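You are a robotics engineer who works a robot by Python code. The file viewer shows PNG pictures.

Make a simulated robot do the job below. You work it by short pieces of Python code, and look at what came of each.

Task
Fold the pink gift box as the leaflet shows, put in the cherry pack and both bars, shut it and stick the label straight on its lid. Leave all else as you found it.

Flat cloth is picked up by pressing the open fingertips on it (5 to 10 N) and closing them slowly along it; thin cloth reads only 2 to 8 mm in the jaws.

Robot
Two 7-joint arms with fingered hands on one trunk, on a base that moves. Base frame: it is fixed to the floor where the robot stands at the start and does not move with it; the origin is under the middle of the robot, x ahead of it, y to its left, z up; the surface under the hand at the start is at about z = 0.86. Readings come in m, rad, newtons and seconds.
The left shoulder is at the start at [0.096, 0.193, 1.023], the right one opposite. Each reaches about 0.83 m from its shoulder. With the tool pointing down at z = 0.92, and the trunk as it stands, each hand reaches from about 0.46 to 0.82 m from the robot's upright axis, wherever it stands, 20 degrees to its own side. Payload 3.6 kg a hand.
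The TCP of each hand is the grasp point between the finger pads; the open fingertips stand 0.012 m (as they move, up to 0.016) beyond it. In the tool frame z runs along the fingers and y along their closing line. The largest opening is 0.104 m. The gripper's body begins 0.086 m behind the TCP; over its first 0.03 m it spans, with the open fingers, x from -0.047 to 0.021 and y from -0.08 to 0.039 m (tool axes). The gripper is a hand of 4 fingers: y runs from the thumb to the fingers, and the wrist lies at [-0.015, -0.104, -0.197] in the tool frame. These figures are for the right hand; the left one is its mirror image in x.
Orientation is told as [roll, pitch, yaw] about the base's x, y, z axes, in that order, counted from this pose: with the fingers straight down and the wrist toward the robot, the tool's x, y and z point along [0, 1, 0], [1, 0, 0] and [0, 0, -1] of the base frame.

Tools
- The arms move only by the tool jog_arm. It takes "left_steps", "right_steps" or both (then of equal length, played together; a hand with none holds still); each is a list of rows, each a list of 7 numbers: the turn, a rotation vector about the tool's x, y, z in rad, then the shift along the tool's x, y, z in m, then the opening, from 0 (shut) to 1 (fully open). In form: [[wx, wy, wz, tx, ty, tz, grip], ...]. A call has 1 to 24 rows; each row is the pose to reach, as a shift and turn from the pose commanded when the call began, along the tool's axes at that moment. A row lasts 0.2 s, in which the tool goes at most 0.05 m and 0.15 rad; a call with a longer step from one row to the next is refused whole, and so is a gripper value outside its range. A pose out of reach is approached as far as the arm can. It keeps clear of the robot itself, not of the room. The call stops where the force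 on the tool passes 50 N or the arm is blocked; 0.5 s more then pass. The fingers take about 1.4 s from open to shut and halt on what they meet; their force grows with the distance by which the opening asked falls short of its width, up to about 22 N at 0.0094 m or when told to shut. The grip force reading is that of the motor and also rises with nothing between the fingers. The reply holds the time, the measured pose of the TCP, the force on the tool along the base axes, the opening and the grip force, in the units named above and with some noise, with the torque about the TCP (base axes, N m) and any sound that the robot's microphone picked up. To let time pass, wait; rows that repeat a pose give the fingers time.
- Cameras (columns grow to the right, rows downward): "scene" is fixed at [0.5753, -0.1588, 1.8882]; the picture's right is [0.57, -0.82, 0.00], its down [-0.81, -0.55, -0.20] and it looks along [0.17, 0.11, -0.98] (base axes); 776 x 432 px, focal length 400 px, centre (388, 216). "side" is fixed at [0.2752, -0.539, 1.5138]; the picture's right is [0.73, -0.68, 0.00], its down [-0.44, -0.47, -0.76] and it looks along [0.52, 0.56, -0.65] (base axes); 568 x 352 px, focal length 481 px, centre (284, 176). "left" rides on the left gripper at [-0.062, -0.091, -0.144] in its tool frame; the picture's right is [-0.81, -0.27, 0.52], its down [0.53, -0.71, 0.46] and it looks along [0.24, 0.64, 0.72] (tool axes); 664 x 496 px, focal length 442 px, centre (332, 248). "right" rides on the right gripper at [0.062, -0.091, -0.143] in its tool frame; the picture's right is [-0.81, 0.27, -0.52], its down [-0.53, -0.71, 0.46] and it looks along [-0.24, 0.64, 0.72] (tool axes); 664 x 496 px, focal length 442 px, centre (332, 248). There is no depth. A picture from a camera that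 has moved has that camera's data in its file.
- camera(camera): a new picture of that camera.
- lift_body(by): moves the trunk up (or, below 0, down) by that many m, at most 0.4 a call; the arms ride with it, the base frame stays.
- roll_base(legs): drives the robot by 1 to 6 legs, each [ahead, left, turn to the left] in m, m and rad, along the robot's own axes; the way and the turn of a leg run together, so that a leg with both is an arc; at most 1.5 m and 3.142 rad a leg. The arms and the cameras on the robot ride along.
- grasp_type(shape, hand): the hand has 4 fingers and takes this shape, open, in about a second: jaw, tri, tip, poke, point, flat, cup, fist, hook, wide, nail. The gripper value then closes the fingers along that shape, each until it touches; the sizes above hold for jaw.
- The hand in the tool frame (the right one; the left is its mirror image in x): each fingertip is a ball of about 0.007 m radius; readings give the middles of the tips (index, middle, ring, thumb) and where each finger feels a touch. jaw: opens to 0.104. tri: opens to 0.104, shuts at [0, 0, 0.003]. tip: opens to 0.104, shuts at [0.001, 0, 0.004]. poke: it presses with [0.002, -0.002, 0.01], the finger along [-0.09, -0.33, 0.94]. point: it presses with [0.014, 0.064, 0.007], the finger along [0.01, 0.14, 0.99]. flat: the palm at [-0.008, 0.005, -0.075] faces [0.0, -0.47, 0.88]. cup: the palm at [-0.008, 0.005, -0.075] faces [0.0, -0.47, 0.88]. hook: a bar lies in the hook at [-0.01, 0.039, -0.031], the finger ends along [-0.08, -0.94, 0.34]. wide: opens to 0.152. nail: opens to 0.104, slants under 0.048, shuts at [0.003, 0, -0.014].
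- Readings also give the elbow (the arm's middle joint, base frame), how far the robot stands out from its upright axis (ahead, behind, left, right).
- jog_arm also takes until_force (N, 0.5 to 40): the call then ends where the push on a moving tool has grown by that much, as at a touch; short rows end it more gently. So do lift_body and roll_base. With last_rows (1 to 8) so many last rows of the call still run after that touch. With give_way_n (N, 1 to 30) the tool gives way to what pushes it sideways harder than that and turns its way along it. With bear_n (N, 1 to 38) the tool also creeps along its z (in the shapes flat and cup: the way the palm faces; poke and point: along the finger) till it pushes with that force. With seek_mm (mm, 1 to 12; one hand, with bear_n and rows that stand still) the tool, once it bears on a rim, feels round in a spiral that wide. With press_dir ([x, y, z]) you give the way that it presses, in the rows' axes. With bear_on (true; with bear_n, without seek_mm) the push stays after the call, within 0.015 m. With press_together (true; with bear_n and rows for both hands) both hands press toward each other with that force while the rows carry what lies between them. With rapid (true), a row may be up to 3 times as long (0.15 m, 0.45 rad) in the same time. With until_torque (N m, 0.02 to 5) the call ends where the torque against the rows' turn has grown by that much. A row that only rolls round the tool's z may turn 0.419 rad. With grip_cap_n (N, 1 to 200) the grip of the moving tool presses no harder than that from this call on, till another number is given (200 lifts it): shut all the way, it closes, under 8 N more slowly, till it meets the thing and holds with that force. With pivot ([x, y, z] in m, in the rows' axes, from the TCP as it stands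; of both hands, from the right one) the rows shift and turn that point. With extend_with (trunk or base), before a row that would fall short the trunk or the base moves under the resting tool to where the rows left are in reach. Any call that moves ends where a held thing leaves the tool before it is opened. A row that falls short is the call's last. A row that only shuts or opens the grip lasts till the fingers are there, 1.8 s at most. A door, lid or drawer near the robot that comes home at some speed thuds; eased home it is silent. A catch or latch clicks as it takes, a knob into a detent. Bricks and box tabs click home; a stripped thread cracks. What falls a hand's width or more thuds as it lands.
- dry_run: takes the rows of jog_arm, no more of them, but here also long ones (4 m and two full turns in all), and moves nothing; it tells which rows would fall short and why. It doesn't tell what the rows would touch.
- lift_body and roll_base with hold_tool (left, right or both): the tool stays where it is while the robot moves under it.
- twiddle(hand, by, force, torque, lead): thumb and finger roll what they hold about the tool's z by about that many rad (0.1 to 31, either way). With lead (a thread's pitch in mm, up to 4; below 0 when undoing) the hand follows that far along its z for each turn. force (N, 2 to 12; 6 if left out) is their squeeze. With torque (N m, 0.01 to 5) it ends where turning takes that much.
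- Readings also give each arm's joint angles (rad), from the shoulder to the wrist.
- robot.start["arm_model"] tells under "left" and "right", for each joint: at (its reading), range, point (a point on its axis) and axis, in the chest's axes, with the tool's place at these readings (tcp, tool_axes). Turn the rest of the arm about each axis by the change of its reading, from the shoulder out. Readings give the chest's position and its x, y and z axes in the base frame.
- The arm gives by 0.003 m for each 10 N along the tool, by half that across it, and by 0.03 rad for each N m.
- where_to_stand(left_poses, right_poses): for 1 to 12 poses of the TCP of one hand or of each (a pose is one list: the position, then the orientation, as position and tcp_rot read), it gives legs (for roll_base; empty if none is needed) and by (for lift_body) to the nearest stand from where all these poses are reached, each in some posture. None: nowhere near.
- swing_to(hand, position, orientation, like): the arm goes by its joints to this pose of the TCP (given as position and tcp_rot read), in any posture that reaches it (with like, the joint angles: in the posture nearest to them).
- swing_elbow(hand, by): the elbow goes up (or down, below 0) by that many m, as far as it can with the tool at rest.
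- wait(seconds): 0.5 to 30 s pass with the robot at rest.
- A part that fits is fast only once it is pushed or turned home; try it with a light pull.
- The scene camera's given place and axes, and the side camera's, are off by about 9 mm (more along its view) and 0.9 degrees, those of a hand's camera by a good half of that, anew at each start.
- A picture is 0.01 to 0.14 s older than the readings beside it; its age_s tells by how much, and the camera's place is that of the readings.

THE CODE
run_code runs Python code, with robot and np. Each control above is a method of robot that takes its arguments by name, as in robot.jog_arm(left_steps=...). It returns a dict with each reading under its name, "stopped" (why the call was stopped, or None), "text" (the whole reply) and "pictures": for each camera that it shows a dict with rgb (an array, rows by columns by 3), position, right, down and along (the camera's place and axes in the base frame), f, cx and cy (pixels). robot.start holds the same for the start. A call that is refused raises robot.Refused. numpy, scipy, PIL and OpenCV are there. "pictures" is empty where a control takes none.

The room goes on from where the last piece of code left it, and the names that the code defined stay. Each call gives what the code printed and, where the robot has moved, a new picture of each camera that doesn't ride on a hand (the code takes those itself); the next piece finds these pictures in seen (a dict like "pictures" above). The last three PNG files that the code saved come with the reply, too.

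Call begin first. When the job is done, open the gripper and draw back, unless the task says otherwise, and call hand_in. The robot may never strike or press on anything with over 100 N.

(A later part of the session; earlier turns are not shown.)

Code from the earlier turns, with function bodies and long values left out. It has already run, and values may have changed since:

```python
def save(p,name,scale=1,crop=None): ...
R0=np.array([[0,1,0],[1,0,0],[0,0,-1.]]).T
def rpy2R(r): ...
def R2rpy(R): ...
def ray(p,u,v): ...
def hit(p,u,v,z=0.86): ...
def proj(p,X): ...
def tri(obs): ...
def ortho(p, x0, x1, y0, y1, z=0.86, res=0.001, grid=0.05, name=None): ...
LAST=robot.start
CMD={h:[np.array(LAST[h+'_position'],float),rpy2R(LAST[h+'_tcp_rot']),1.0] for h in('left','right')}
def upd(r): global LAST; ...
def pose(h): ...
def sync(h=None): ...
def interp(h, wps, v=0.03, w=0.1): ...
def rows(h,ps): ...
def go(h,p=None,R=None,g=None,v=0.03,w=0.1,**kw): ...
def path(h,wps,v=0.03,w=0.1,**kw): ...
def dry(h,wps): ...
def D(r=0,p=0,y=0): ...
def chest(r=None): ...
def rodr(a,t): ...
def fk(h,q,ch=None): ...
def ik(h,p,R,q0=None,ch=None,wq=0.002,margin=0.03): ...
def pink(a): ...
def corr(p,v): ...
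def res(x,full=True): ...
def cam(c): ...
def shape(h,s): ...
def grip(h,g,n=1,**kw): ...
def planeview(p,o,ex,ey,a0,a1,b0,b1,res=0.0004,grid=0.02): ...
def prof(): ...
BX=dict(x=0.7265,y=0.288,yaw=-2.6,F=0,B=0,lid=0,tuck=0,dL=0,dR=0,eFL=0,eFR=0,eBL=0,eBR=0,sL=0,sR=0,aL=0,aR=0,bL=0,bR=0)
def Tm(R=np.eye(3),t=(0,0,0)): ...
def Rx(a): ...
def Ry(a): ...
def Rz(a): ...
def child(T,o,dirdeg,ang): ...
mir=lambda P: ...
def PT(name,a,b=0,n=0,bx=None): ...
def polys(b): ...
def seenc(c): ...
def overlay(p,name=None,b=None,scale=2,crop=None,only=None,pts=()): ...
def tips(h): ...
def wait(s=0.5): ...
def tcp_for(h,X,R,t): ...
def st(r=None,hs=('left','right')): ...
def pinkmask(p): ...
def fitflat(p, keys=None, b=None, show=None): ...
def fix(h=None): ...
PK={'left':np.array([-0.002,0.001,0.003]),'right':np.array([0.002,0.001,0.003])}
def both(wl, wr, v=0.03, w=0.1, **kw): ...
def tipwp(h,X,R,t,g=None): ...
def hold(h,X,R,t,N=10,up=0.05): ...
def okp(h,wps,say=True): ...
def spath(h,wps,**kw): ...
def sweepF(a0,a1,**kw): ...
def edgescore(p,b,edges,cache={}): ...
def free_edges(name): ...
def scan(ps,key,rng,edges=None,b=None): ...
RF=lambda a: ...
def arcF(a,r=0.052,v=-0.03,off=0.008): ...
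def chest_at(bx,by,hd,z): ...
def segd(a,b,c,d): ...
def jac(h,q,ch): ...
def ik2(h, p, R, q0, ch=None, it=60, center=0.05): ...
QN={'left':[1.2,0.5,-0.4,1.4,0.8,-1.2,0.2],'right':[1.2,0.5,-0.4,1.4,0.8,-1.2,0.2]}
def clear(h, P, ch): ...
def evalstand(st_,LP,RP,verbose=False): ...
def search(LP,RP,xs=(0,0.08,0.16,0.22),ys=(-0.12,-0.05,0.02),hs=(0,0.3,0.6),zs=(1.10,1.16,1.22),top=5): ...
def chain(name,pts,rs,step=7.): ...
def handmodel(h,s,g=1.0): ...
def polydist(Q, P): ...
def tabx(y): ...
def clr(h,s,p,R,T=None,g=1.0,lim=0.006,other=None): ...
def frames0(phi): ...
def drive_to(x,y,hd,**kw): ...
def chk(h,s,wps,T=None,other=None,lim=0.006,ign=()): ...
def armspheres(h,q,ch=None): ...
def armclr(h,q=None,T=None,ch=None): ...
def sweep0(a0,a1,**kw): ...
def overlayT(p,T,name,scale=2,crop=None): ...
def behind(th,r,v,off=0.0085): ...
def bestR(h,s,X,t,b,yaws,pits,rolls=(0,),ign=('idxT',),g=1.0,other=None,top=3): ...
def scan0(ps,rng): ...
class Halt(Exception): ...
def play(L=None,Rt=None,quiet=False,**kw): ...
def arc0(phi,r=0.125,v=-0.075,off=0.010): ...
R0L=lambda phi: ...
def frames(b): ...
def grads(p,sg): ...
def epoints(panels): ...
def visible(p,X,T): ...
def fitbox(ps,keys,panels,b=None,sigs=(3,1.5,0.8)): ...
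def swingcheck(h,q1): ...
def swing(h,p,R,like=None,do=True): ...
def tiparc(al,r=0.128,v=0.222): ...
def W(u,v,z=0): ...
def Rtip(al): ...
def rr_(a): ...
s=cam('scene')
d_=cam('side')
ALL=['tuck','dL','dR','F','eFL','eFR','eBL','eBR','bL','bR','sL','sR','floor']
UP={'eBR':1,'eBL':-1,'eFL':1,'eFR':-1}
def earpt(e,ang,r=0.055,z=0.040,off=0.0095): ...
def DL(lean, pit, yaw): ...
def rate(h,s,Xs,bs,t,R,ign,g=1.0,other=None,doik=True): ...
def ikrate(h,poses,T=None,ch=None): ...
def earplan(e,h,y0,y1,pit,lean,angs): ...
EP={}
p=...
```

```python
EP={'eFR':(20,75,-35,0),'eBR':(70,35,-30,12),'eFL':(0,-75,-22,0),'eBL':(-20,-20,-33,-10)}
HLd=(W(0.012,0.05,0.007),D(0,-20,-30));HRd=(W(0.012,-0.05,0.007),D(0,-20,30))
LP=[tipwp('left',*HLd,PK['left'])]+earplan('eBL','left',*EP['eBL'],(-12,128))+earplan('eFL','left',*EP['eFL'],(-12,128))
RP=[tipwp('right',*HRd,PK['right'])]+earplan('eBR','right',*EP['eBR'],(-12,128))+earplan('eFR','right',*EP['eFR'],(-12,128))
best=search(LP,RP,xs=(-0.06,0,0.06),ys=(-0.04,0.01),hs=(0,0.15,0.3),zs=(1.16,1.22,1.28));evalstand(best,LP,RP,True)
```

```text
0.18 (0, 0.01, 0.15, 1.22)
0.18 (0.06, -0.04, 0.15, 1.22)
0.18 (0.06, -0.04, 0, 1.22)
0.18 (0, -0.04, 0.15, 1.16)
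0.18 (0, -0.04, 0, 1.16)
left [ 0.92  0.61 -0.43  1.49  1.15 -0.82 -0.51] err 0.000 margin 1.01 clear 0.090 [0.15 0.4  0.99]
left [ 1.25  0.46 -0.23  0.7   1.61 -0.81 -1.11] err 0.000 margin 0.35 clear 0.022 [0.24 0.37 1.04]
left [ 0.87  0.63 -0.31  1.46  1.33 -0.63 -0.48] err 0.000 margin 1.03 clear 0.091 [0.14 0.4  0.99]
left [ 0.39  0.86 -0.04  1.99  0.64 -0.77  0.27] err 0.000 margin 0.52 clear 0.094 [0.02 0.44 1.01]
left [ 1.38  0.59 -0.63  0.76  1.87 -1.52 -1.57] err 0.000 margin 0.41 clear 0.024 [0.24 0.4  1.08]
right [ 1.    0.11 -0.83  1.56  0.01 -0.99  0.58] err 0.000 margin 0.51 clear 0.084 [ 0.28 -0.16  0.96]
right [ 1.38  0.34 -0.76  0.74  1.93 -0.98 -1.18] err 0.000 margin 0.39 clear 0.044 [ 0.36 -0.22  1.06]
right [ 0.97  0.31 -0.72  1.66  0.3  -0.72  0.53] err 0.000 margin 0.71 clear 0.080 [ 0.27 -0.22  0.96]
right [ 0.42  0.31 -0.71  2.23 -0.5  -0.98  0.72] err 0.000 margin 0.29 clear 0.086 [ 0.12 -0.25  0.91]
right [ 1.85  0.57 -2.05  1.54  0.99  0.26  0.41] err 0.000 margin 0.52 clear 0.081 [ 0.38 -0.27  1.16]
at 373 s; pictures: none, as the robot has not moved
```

```python
wl=[([0.47,0.45,0.93],D(0,-55,-3)),([0.50,0.42,1.03],D(0,-25,0))]
print(chk('left','jaw',wl));spath('left',wl);shape('left','poke')
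upd(robot.lift_body(by=0.06));fix()
drive_to(0.03,-0.02,0.12)
print(LAST['left_joint angles'],LAST['right_joint angles'])
s=cam('scene');d_=cam('side');l=cam('left');print(fitbox([s,d_,l],['x','y','yaw','B','F','lid'],ALL));overlay(l,'a.png',scale=1.6);
```

```text
{}
L p [0.4987 0.4201 1.031 ] rpy [ -0.1 -24.8  -0.3] F [0.1, 0.1, 1.1] w 0.0241 gf 0.1 elb [0.05 0.45 1.06]
L p [0.6014 0.2365 1.0901] rpy [ -0.1 -25.  -25.3] F [-0.3, 0.5, 0.1] w 0.0 gf 0.0 elb [0.21 0.43 1.09]
R p [ 0.5452 -0.3556  1.1805] rpy [ -0.1 -24.9  30.1] F [-0.6, -0.6, 0.6] w 0.0002 gf 0.1 elb [ 0.12 -0.52  1.26]
    ['left_mean force: [0.15, 0.12, 0.01]', 'right_mean force: [-0.07, 0.11, 0.18]']
None [0.0254, -0.0206, 0.106] [0.63, 0.26, 0.506, 0.583] [ 0.0704 -0.0164  1.2238]
[1.239, 0.895, -0.511, 1.854, 1.143, -0.998, 0.079] [1.379, 1.773, -0.745, 1.909, 2.056, -0.696, -0.335]
{'x': 0.5624, 'y': 0.2255, 'yaw': -2.6, 'B': 76.8, 'F': 88.0, 'lid': 4.0}
at 381 s; pictures: scene, side, a.png
```

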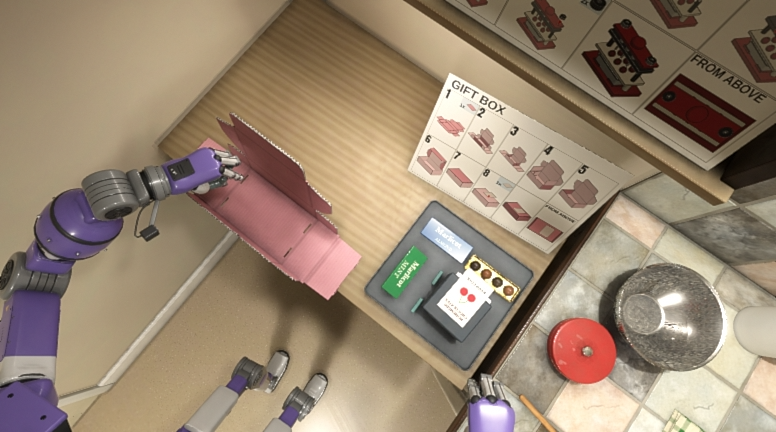

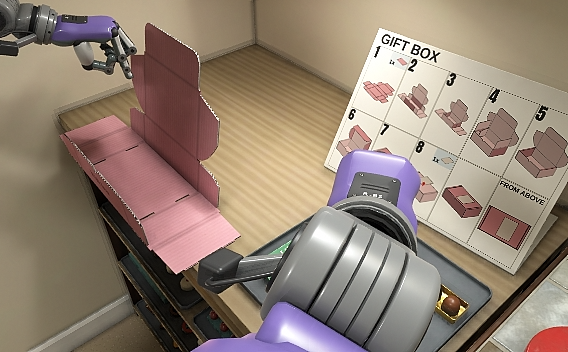

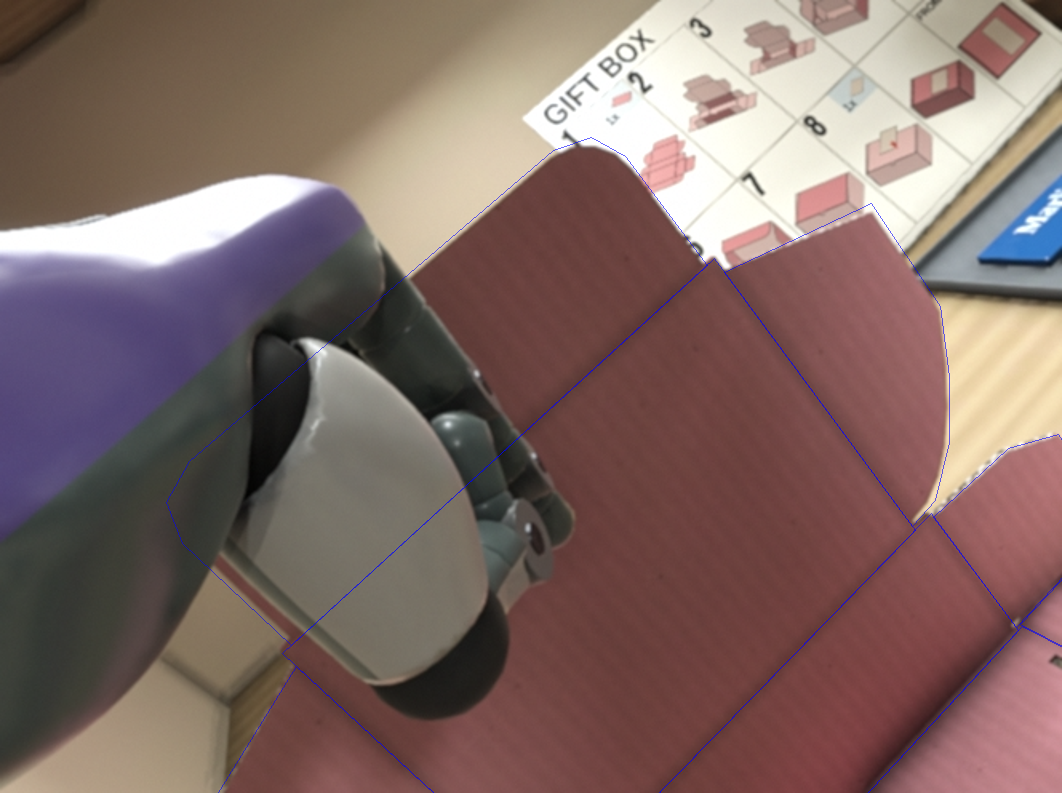

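```python
BX.update(x=0.5624,y=0.2255,yaw=-2.6,B=78,lid=2,F=88)
HLd=(W(0.012,0.05,0.007),D(0,-18,-30))
print(chk('left','poke',[tipwp('left',HLd[0]+[0,0,0.09],HLd[1],PK['left']),tipwp('left',HLd[0],HLd[1],PK['left'])],ign=('idxT',)))
hold('left',*HLd,PK['left'],N=25,up=0.09)
def armreport(h): print(h,np.round(LAST[h+'_joint angles'],2),armclr(h))
e='eBR';w0=earplan(e,'right',*EP[e],(-14,))[0]
wr=[([0.62,-0.08,1.08],D(0,-28,50)),(w0[0]+[0.005,-0.05,0.05],w0[1]),(w0[0]+[0.005,-0.03,0.0],w0[1]),w0]
print(chk('right','poke',wr,other=('left','poke',*pose('left'))))
print(okp('right',wr+earplan(e,'right',*EP[e],(30,60,90,128))))
spath('right',wr[:2]);armreport('right')
```

```text
{}
L p [0.5766 0.2763 0.8717] rpy [  0.1 -18.6 -29.8] F [-1.3, 0.1, 11.7] w 0.0 gf 0.0 elb [0.16 0.42 1.04]
    ['left_touch: [[-0.0048, 0.0031, 0.0112], -, -, -]']
{'eBR:th2': 5}
True
R p [0.6641 0.0041 0.9475] rpy [ 13.7 -29.4  63.3] F [0.4, 0.1, -0.3] w 0.0002 gf 0.3 elb [ 0.37 -0.29  1.06]
    ['left_touch: [[-0.0056, 0.0041, 0.0113], -, -, -]']
right [ 1.35  0.44 -0.78  1.03  1.88 -0.96 -0.96] ('disp', 56)
at 390 s; pictures: scene, side
```

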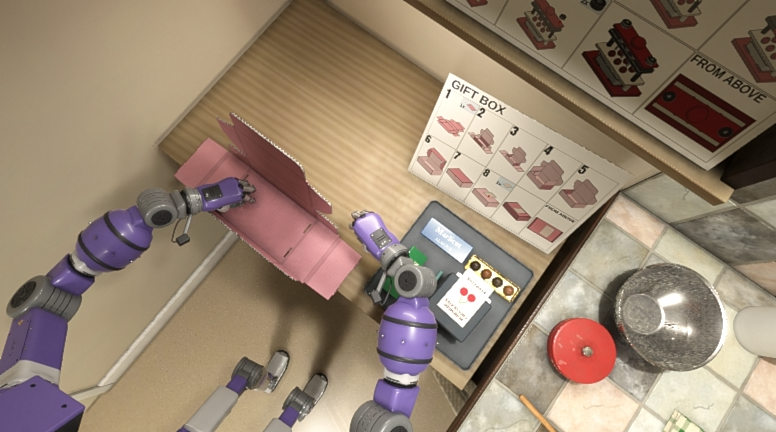

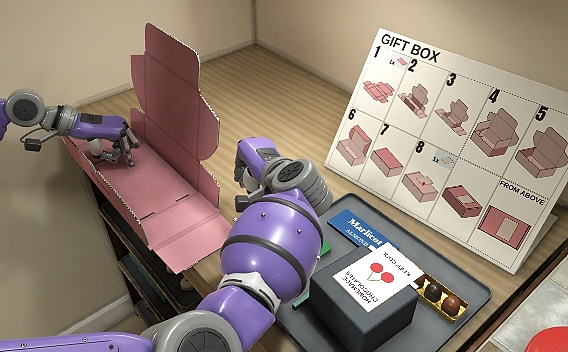

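```python
path('right',wr[2:],v=0.015);armreport('right')
path('right',earplan(e,'right',*EP[e],np.arange(-6,123,8)),quiet=True);wait(0.7);st()
s1=cam('scene');r1=cam('right');l1=cam('left')
path('right',earplan(e,'right',*EP[e],np.arange(112,55,-8)),quiet=True);wait(0.5)
s=cam('scene');r=cam('right');l=cam('left')
print('held',fitbox([s1,l1,r1],['eBR','B'],['eBR','dR','tuck','dL'],dict(BX,eBR=122,B=83),sigs=(6,3,1)))
BX['eBR']=90;BX.update(fitbox([s,l,r],['eBR','B','lid'],['eBR','dR','tuck','dL'],sigs=(6,3,1)));print(BX)
overlay(l,'a.png',scale=1.6);overlay(l1,'b.png',dict(BX,eBR=122),scale=1.6);
```

```text
R p [0.6617 0.0526 0.8984] rpy [ 13.7 -29.4  63.3] F [-0.4, 0.1, -0.6] w 0.0002 gf 0.1 elb [ 0.37 -0.25  1.04]
    ['left_touch: [[-0.0052, 0.0041, 0.0108], -, -, -]']
right [ 1.33  0.3  -0.81  0.88  1.87 -0.88 -1.08] ('disp', 35)
L p [0.5758 0.2767 0.872 ] rpy [  0.2 -18.6 -29.8] F [-3.0, 0.3, 9.8] w 0.0 gf 0.0 elb [0.16 0.41 1.04]
R p [0.5884 0.1264 0.9129] rpy [ 13.8 -29.5  29.8] F [-0.6, -0.8, 0.6] w 0.0002 gf 0.0 elb [ 0.28 -0.24  0.96]
    ['left_mean force: [-2.1, 0.95, 10.05]', 'left_touch: [[-0.0045, 0.0058, 0.0114], -, -, -]', 'right_mean force: [-0.53, -0.87, 0.31]', 'right_touch: [[0.0051, 0.0091, 0.0051], -, -, -]']
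held {'eBR': 124.0, 'B': 86.1}
{'x': 0.5624, 'y': 0.2255, 'yaw': -2.6, 'F': 88, 'B': 81.2, 'lid': 6.2, 'tuck': 0, 'dL': 0, 'dR': 0, 'eFL': 0, 'eFR': 0, 'eBL': 0, 'eBR': 83.2, 'sL': 0, 'sR': 0, 'aL': 0, 'aR': 0, 'bL': 0, 'bR': 0, 'flip': False}
at 401 s; pictures: scene, side, a.png, b.png
```

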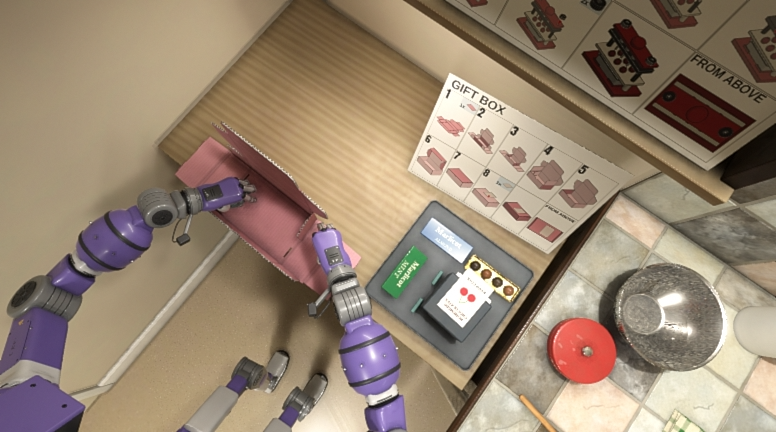

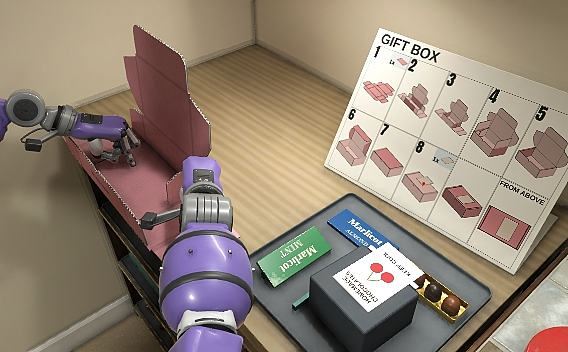

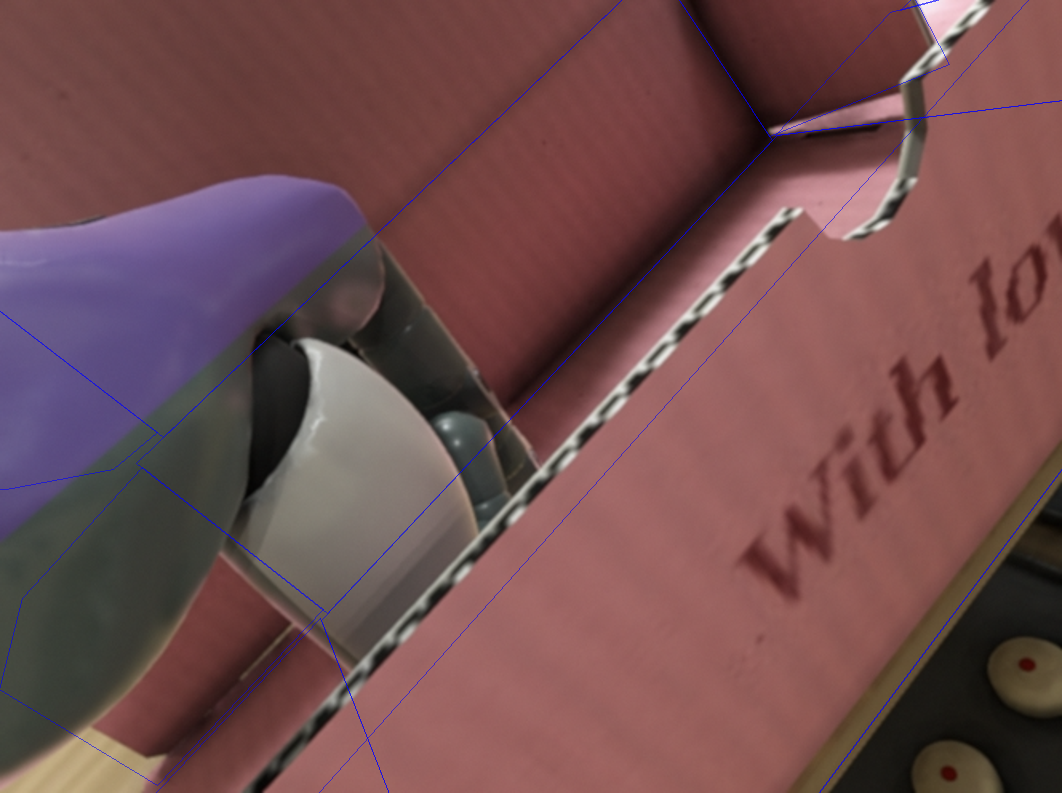

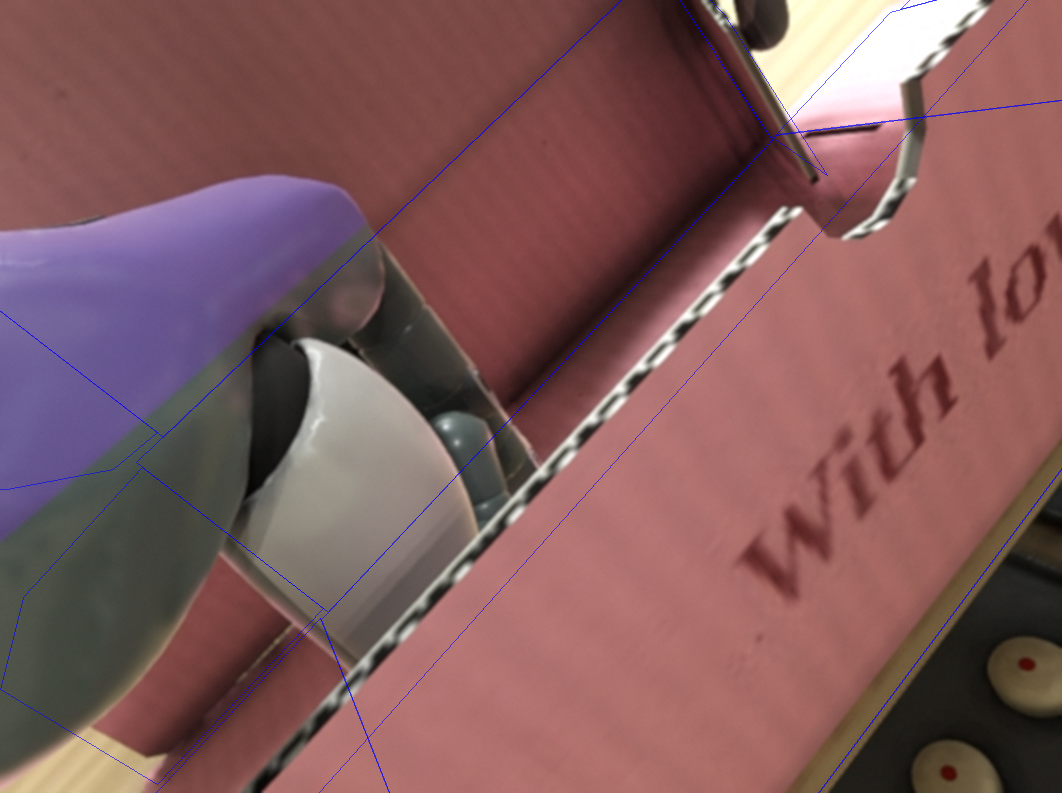

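```python
def earplan(e,h,y0,y1,pit,lean,angs):
    return [tipwp(h,earpt(e,a),DL(lean,pit,np.interp(a,[0,128],[y0,y1])),PK[h]) for a in angs]
BX['B']=84
path('right',earplan(e,'right',*EP[e],np.linspace(70,137,10)),quiet=True);wait(0.7)
path('right',earplan(e,'right',*EP[e],np.linspace(128,66,8)),quiet=True)
go('right',CMD['right'][0]+[-0.01,-0.035,0.06],quiet=True)
s=cam('scene');r=cam('right');l=cam('left')
BX['eBR']=93;BX.update(fitbox([s,l,r],['eBR','B','lid','F'],['eBR','dR','tuck','dL','F','eFR'],sigs=(6,3,1)));print(BX)
overlay(r,'a.png',scale=1.6)
e='eFR';w0=earplan(e,'right',*EP[e],(-16,))[0]
wr=[(w0[0]+[0.03,-0.03,0.08],D(0,-30,25)),(w0[0]+[-0.005,0,0.05],w0[1]),w0]
print(chk('right','poke',wr,other=('left','poke',*pose('left'))))
print(okp('right',wr+earplan(e,'right',*EP[e],(30,60,90,137))))
print(clr('right','poke',*earplan(e,'right',*EP[e],(137,))[0][:2],dict(BX,eFR=137),other=('left','poke',*pose('left'))))
```

```text
{'x': 0.5624, 'y': 0.2255, 'yaw': -2.6, 'F': 92.3, 'B': 88.9, 'lid': 4.1, 'tuck': 0, 'dL': 0, 'dR': 0, 'eFL': 0, 'eFR': 0, 'eBL': 0, 'eBR': 95.1, 'sL': 0, 'sR': 0, 'aL': 0, 'aR': 0, 'bL': 0, 'bR': 0, 'flip': False}
{}
True
{'eFR:idx': 0, 'eFR:idxT': 1}
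at 407 s; pictures: scene, side, a.png
```

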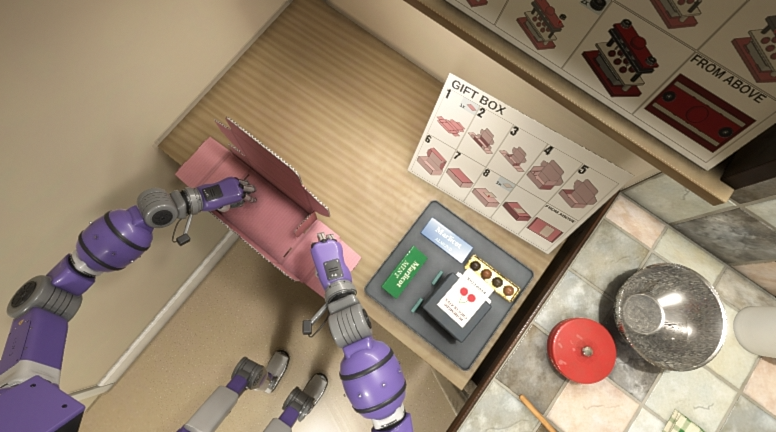

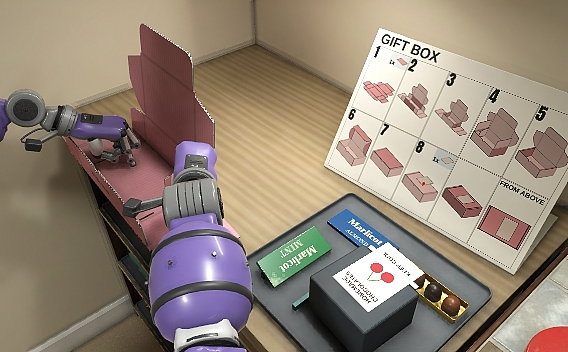

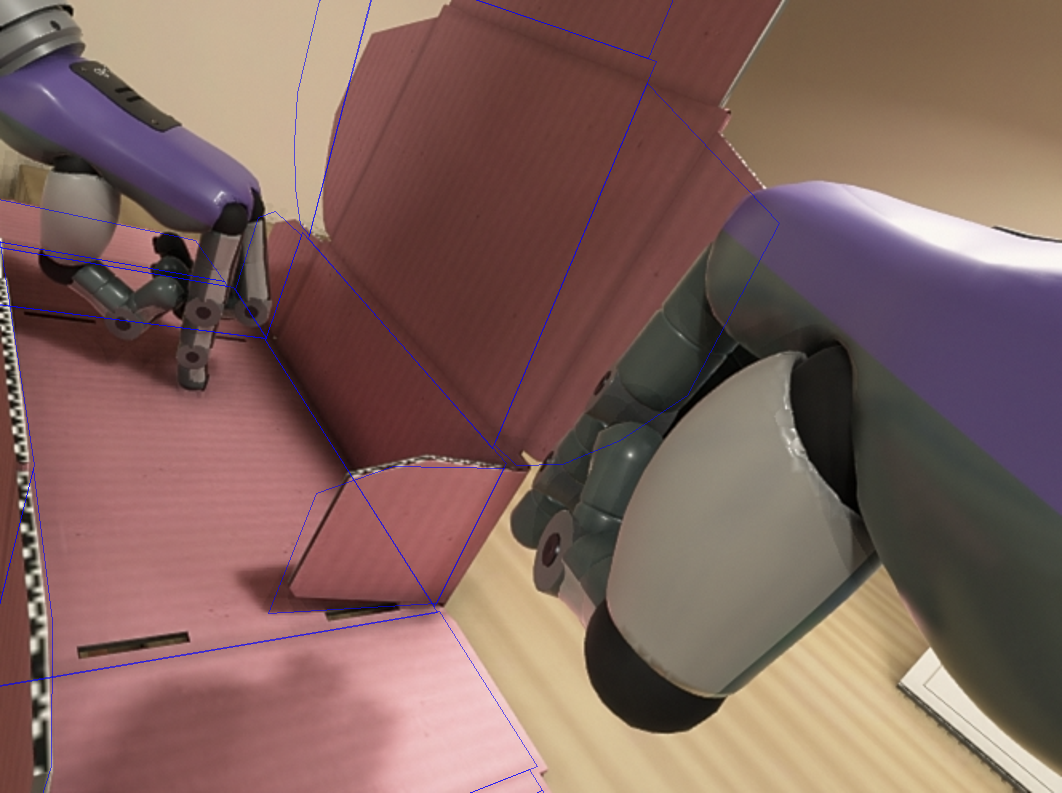

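```python
BX.update(B=81,lid=1,eBR=97,F=89);BX.update(fitbox([s,r,cam('side')],['eBR','B','lid'],['eBR','dR','tuck','dL'],sigs=(2,1)));print(BX)
path('right',wr,v=0.02,quiet=True);armreport('right')
path('right',earplan(e,'right',*EP[e],np.linspace(-8,134,19)),quiet=True);wait(0.7);st()
path('right',earplan(e,'right',*EP[e],np.linspace(126,66,8)),quiet=True)
go('right',CMD['right'][0]+[0.0,-0.05,0.07],D(0,-25,50),quiet=True)
s=cam('scene');r=cam('right');d_=cam('side')
BX['eFR']=93;BX.update(fitbox([s,r,d_],['x','y','yaw','eFR','F','eBR','B'],['eBR','dR','tuck','dL','F','eFR','bR','sR','floor'],sigs=(3,1.5,0.8)));print(BX)
overlay(r,'a.png',scale=1.6);
```

```text
{'x': 0.5624, 'y': 0.2255, 'yaw': -2.6, 'F': 89, 'B': 77.4, 'lid': 6.8, 'tuck': 0, 'dL': 0, 'dR': 0, 'eFL': 0, 'eFR': 0, 'eBL': 0, 'eBR': 92.6, 'sL': 0, 'sR': 0, 'aL': 0, 'aR': 0, 'bL': 0, 'bR': 0, 'flip': False}
right [ 0.66  0.38 -1.11  2.2  -0.64 -1.21  1.02] ('bR', 201)
L p [0.5782 0.2764 0.8714] rpy [  0.2 -18.6 -29.8] F [0.3, -0.1, 8.6] w 0.0 gf 0.0 elb [0.16 0.42 1.03]
R p [0.5317 0.1397 0.9043] rpy [  0.1 -35.   74.6] F [0.6, 0.3, 0.1] w 0.0002 gf 0.0 elb [ 0.39 -0.3   1.11]
    ['left_mean force: [-0.5, 0.43, 9.48]', 'left_touch: [[-0.0052, 0.0068, 0.0106], -, -, -]', 'right_mean force: [0.75, -0.56, 0.36]', 'right_touch: [[0.0081, 0.0049, 0.0048], -, -, -]']
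{'x': 0.5658, 'y': 0.2233, 'yaw': -2.5, 'F': 88.2, 'B': 78.4, 'lid': 6.8, 'tuck': 0, 'dL': 0, 'dR': 0, 'eFL': 0, 'eFR': 97.8, 'eBL': 0, 'eBR': 92.9, 'sL': 0, 'sR': 0, 'aL': 0, 'aR': 0, 'bL': 0, 'bR': 0, 'flip': False}
at 418 s; pictures: scene, side, a.png
```

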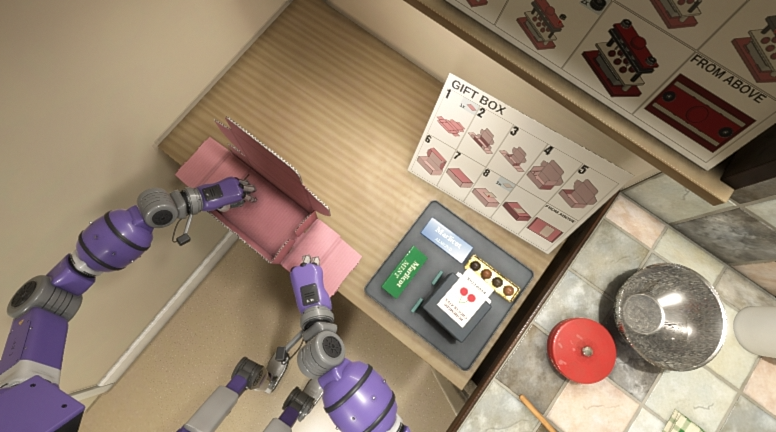

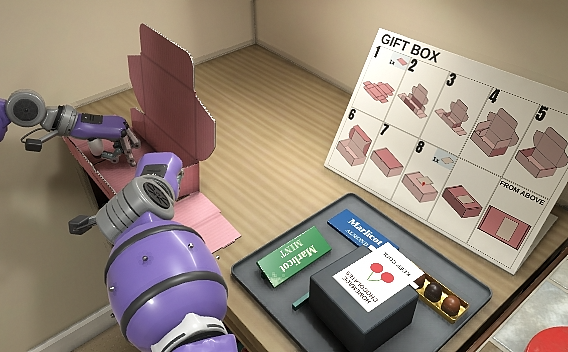

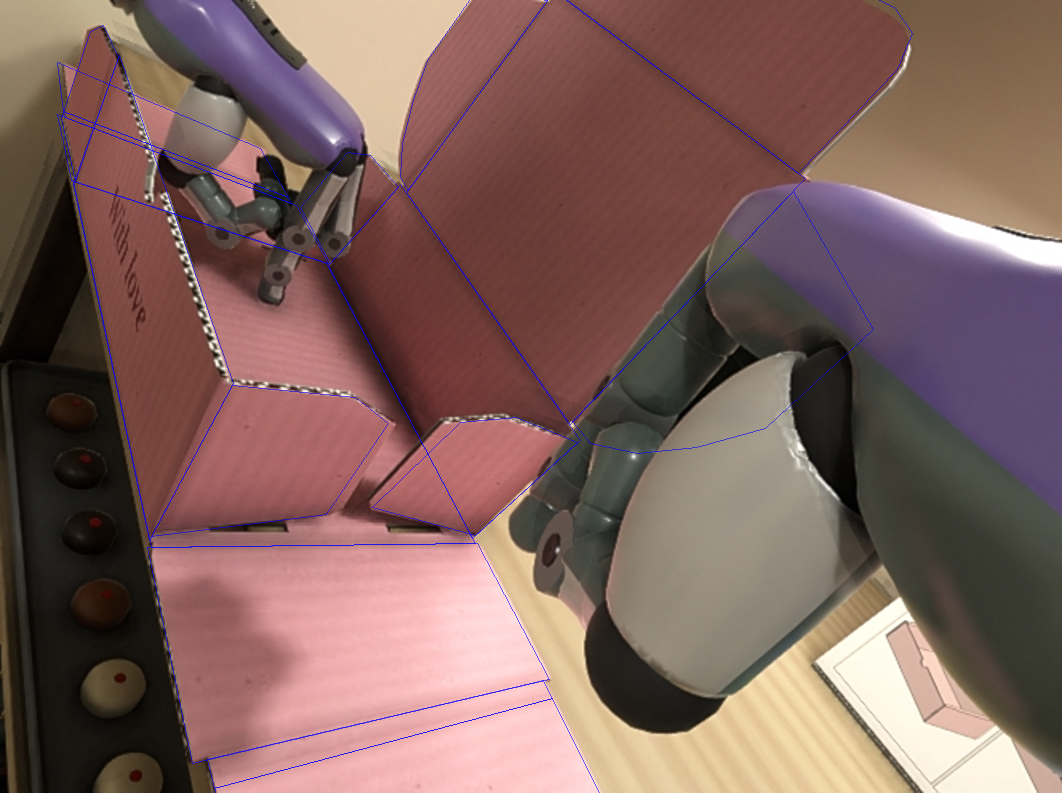

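```python
go('left',CMD['left'][0]+[0,0,0.02],quiet=True);fix('left')
path('left',[(CMD['left'][0]+[0,0,0.07],None),([0.56,0.42,0.99],D(0,-25,-20))],quiet=True)
HRd=(W(0.012,-0.035,0.007),D(0,-16,25))
print(chk('right','poke',[tipwp('right',HRd[0]+[0,0,0.10],HRd[1],PK['right']),tipwp('right',HRd[0],HRd[1],PK['right'])],ign=('idxT',)))
hold('right',*HRd,PK['right'],N=25,up=0.10)
e='eBL';w0=earplan(e,'left',*EP[e],(-12,))[0]
wl=[(w0[0]+[-0.03,0.045,0.04],w0[1]),(w0[0]+[0.0,0.04,0.0],w0[1]),w0]
print(chk('left','poke',wl,other=('right','poke',*pose('right'))))
print(okp('left',wl+earplan(e,'left',*EP[e],(30,60,90,137))))
for a in(0,40,90,137): print(a,clr('left','poke',*earplan(e,'left',*EP[e],(a,))[0][:2],dict(BX,eBL=a),other=('right','poke',*pose('right'))))
```

```text
{}
R p [0.5766 0.1857 0.8719] rpy [  0.3 -16.7  25.1] F [0.4, -2.1, 12.5] w 0.0002 gf 0.1 elb [ 0.36 -0.17  1.03]
    ['right_touch: [[0.0049, 0.003, 0.0103], -, -, -]']
{'WALL:wrist': -3, 'eBL:idx': 3, 'eBL:th2': 3, 'eBL:mid2': 3, 'eBL:thT': 5}
True
0 {'eBL:idx': -6, 'eBL:idxT': -3}
40 {'eBL:idx': -3, 'eBL:idxT': -1}
90 {'eBL:idx': 3, 'eBL:idxT': 1}
137 {'eBL:idxT': 1}
at 427 s; pictures: scene, side
```

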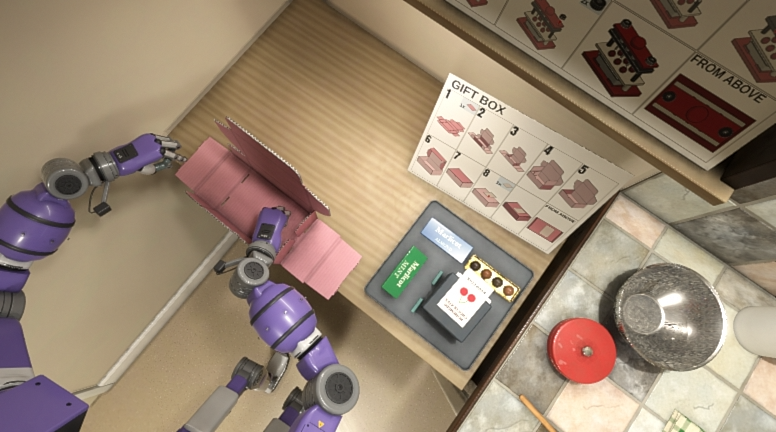

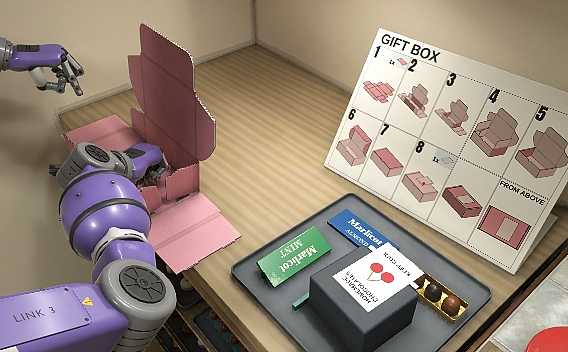

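```python
Ra=DL(-3,-33,-8)
wl=[(w0[0]+[-0.03,0.03,0.04],Ra),(w0[0]+[0.002,0.03,0.0],Ra),(w0[0]+[0.002,0.005,0],DL(-6,-33,-14)),w0]
c=chk('left','poke',wl,lim=0.03);print({k:v for k,v in c.items() if v<6 or 'WALL' in k})
if min(c.values())>-1 and min([v for k,v in c.items() if 'WALL' in k] or [30])>12:
    spath('left',wl,v=0.015);armreport('left')
    path('left',earplan(e,'left',*EP[e],np.linspace(-6,135,19)),quiet=True);wait(0.7);st()
    path('left',earplan(e,'left',*EP[e],np.linspace(127,66,8)),quiet=True)
    go('left',CMD['left'][0]+[-0.02,0.03,0.06],quiet=True)
    s=cam('scene');l=cam('left');d_=cam('side')
    BX['eBL']=93;BX.update(fitbox([s,l,d_],['x','y','yaw','eBL','B','lid'],['eBL','dR','tuck','dL','F','bL','sL','bR','sR','floor'],sigs=(3,1.5,0.8)));print(BX)
    overlay(l,'a.png',scale=1.6);
```

```text
{'eBL:idxT': 5, 'eBL:idx': 3, 'eBL:th2': 2, 'eBL:mid2': 3, 'eBL:thT': 5}
L p [0.6739 0.3914 0.897 ] rpy [-11.9 -32.3 -13.6] F [0.6, 0.2, -0.6] w 0.0 gf 0.0 elb [0.24 0.37 1.04]
    ['right_touch: [[0.005, 0.0039, 0.0106], -, -, -]']
left [ 1.15  0.61 -0.27  0.77  1.78 -0.82 -1.13] ('eFL', 68)
L p [0.6053 0.31   0.9096] rpy [-12.  -32.3 -13.6] F [-0.9, 1.0, -0.3] w 0.0 gf 0.1 elb [0.14 0.41 1.02]
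R p [0.5772 0.1871 0.8715] rpy [  0.5 -16.6  25.2] F [2.1, 0.9, 12.2] w 0.0002 gf 0.1 elb [ 0.36 -0.17  1.03]
    ['left_mean force: [-0.65, 0.43, 0.29]', 'left_touch: [[-0.0064, -0.0001, 0.0025], -, -, -]', 'right_mean force: [0.93, 0.71, 11.47]', 'right_touch: [[0.0063, -0.0038, 0.0078], -, -, -]']
{'x': 0.5664, 'y': 0.2222, 'yaw': -3.2, 'F': 88.2, 'B': 86.2, 'lid': 0.1, 'tuck': 0, 'dL': 0, 'dR': 0, 'eFL': 0, 'eFR': 97.8, 'eBL': 91.9, 'eBR': 92.9, 'sL': 0, 'sR': 0, 'aL': 0, 'aR': 0, 'bL': 0, 'bR': 0, 'flip': False}
at 441 s; pictures: scene, side, a.png
```

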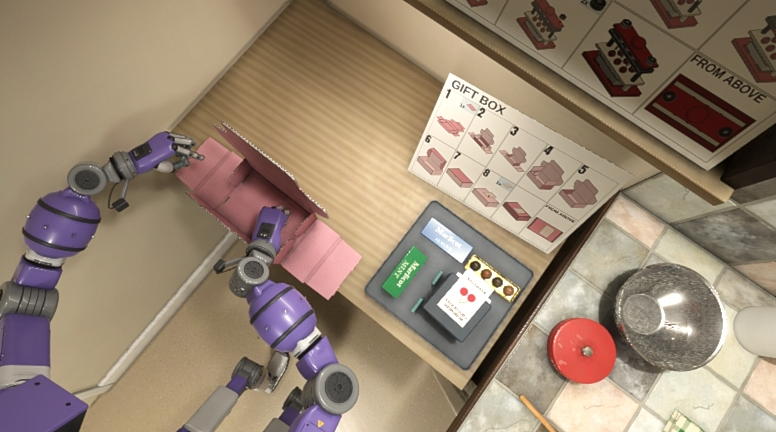

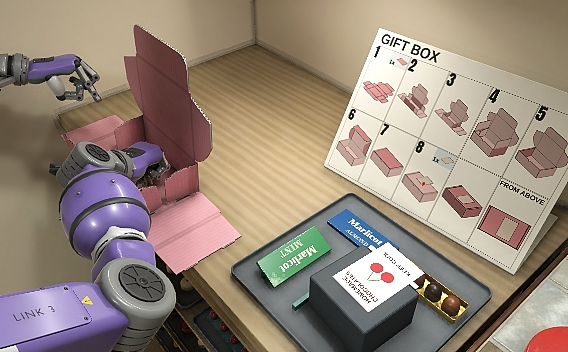

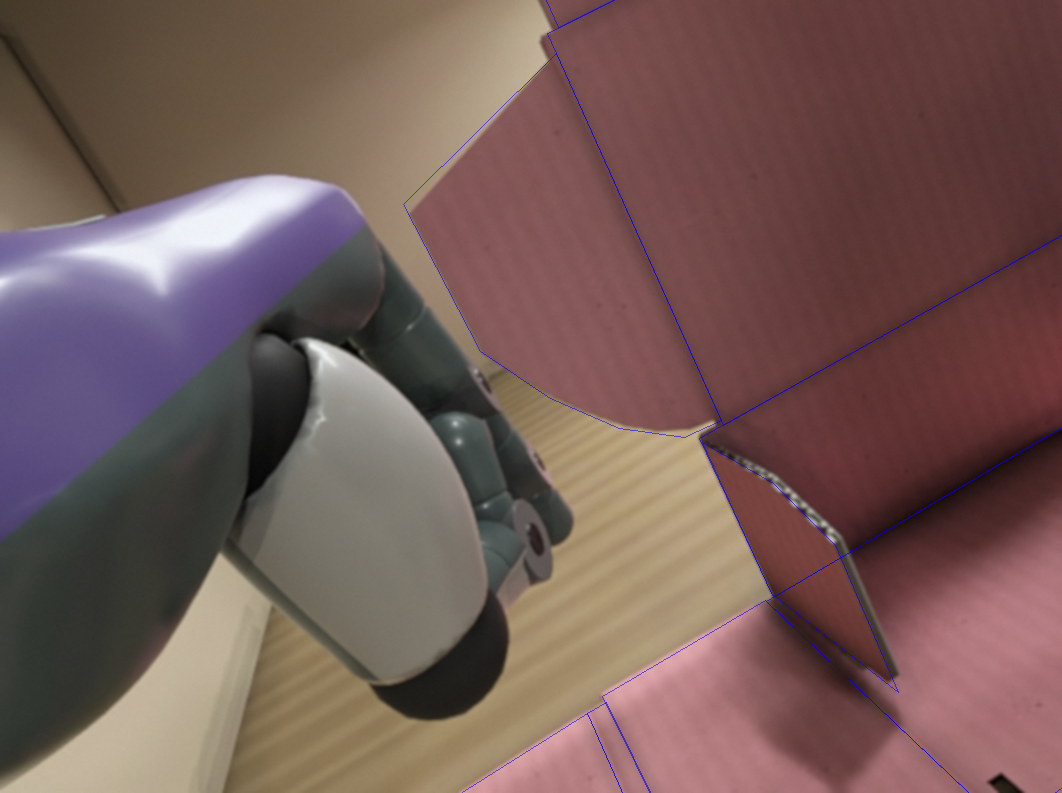

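```python
e='eFL';w0=earplan(e,'left',*EP[e],(-16,))[0]
wl=[(w0[0]+[0.03,0.0,0.075],D(0,-24,-8)),(w0[0]+[-0.005,0,0.06],w0[1]),w0]
sw=earplan(e,'left',*EP[e],np.linspace(-8,132,19))
oth=('right','poke',*pose('right'))
c=chk('left','poke',wl,other=oth);print(c)
for a in(0,30,60,90,132): print(a,{k:v for k,v in clr('left','poke',*earplan(e,'left',*EP[e],(a,))[0][:2],dict(BX,eFL=a),other=oth,lim=0.02).items() if v<5 or 'WALL' in k or 'other' in k})
print(okp('left',wl+sw[::4]+sw[-1:]))
```

```text
{}
0 {'eFL:idx': -1, 'eFL:idxT': 0}
30 {'eFL:idx': -1, 'eFL:idxT': 0}
60 {'eFL:idx': -1, 'eFL:idxT': 0}
90 {'eFL:idx': -1, 'eFL:idxT': 0}
132 {'eFL:idx': -1, 'eFL:idxT': 0}
True
at 441 s; pictures: scene, side
```

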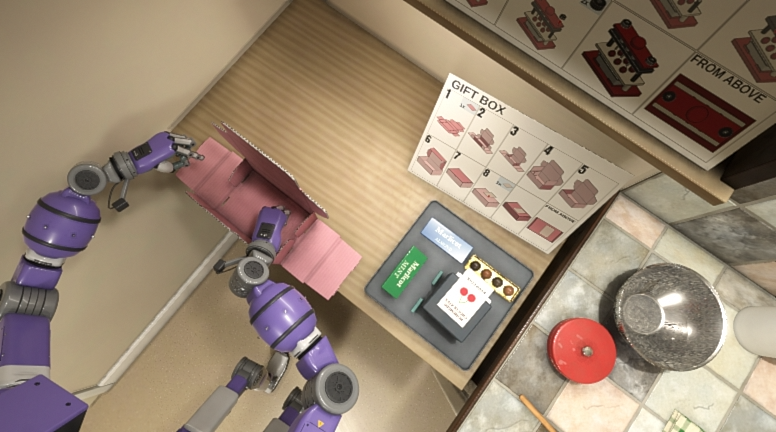

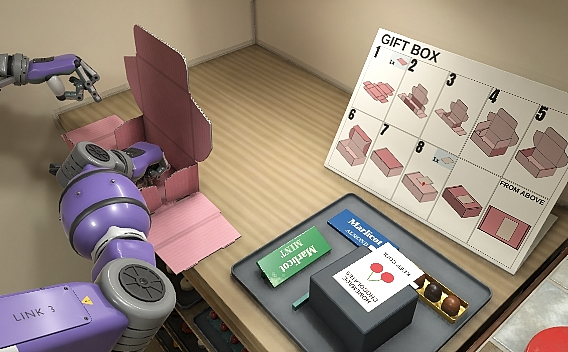

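```python
path('left',wl,v=0.02,quiet=True);armreport('left')
path('left',sw,quiet=True);wait(0.7);st()
path('left',earplan(e,'left',*EP[e],np.linspace(124,66,8)),quiet=True)
go('left',CMD['left'][0]+[0.0,0.02,0.08],D(0,-20,-30),quiet=True)
s=cam('scene');l=cam('left');d_=cam('side')
BX['eFL']=95;BX.update(fitbox([s,l,d_],['x','y','yaw','eFL','eBL','F'],['eBL','eFL','dR','tuck','dL','F','bL','sL','bR','sR','floor'],sigs=(3,1.5,0.8)));print(BX)
overlay(l,'a.png',scale=1.6);overlay(s,'b.png',scale=4.5,crop=(160,100,380,320));
```

```text
left [ 0.06  1.13  0.1   2.    0.66 -0.52  0.48] ('eFL', 221)
L p [0.5432 0.3135 0.9053] rpy [ -0.3 -22.3 -74.9] F [1.2, 0.4, 0.3] w 0.0 gf 0.1 elb [0.24 0.4  1.07]
R p [0.5771 0.187  0.8714] rpy [  0.4 -16.5  25.2] F [1.1, 1.7, 12.1] w 0.0002 gf 0.1 elb [ 0.36 -0.17  1.03]
    ['left_mean force: [0.11, 1.17, 0.18]', 'left_touch: [[-0.0083, 0.0115, -0.0169], -, -, -]', 'right_mean force: [1.39, 1.22, 11.92]', 'right_touch: [[0.007, -0.0061, 0.008], -, -, -]']
{'x': 0.5665, 'y': 0.2228, 'yaw': -3.1, 'F': 87.3, 'B': 86.2, 'lid': 0.1, 'tuck': 0, 'dL': 0, 'dR': 0, 'eFL': 90.0, 'eFR': 97.8, 'eBL': 91.9, 'eBR': 92.9, 'sL': 0, 'sR': 0, 'aL': 0, 'aR': 0, 'bL': 0, 'bR': 0, 'flip': False}
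at 452 s; pictures: scene, side, a.png, b.png
```

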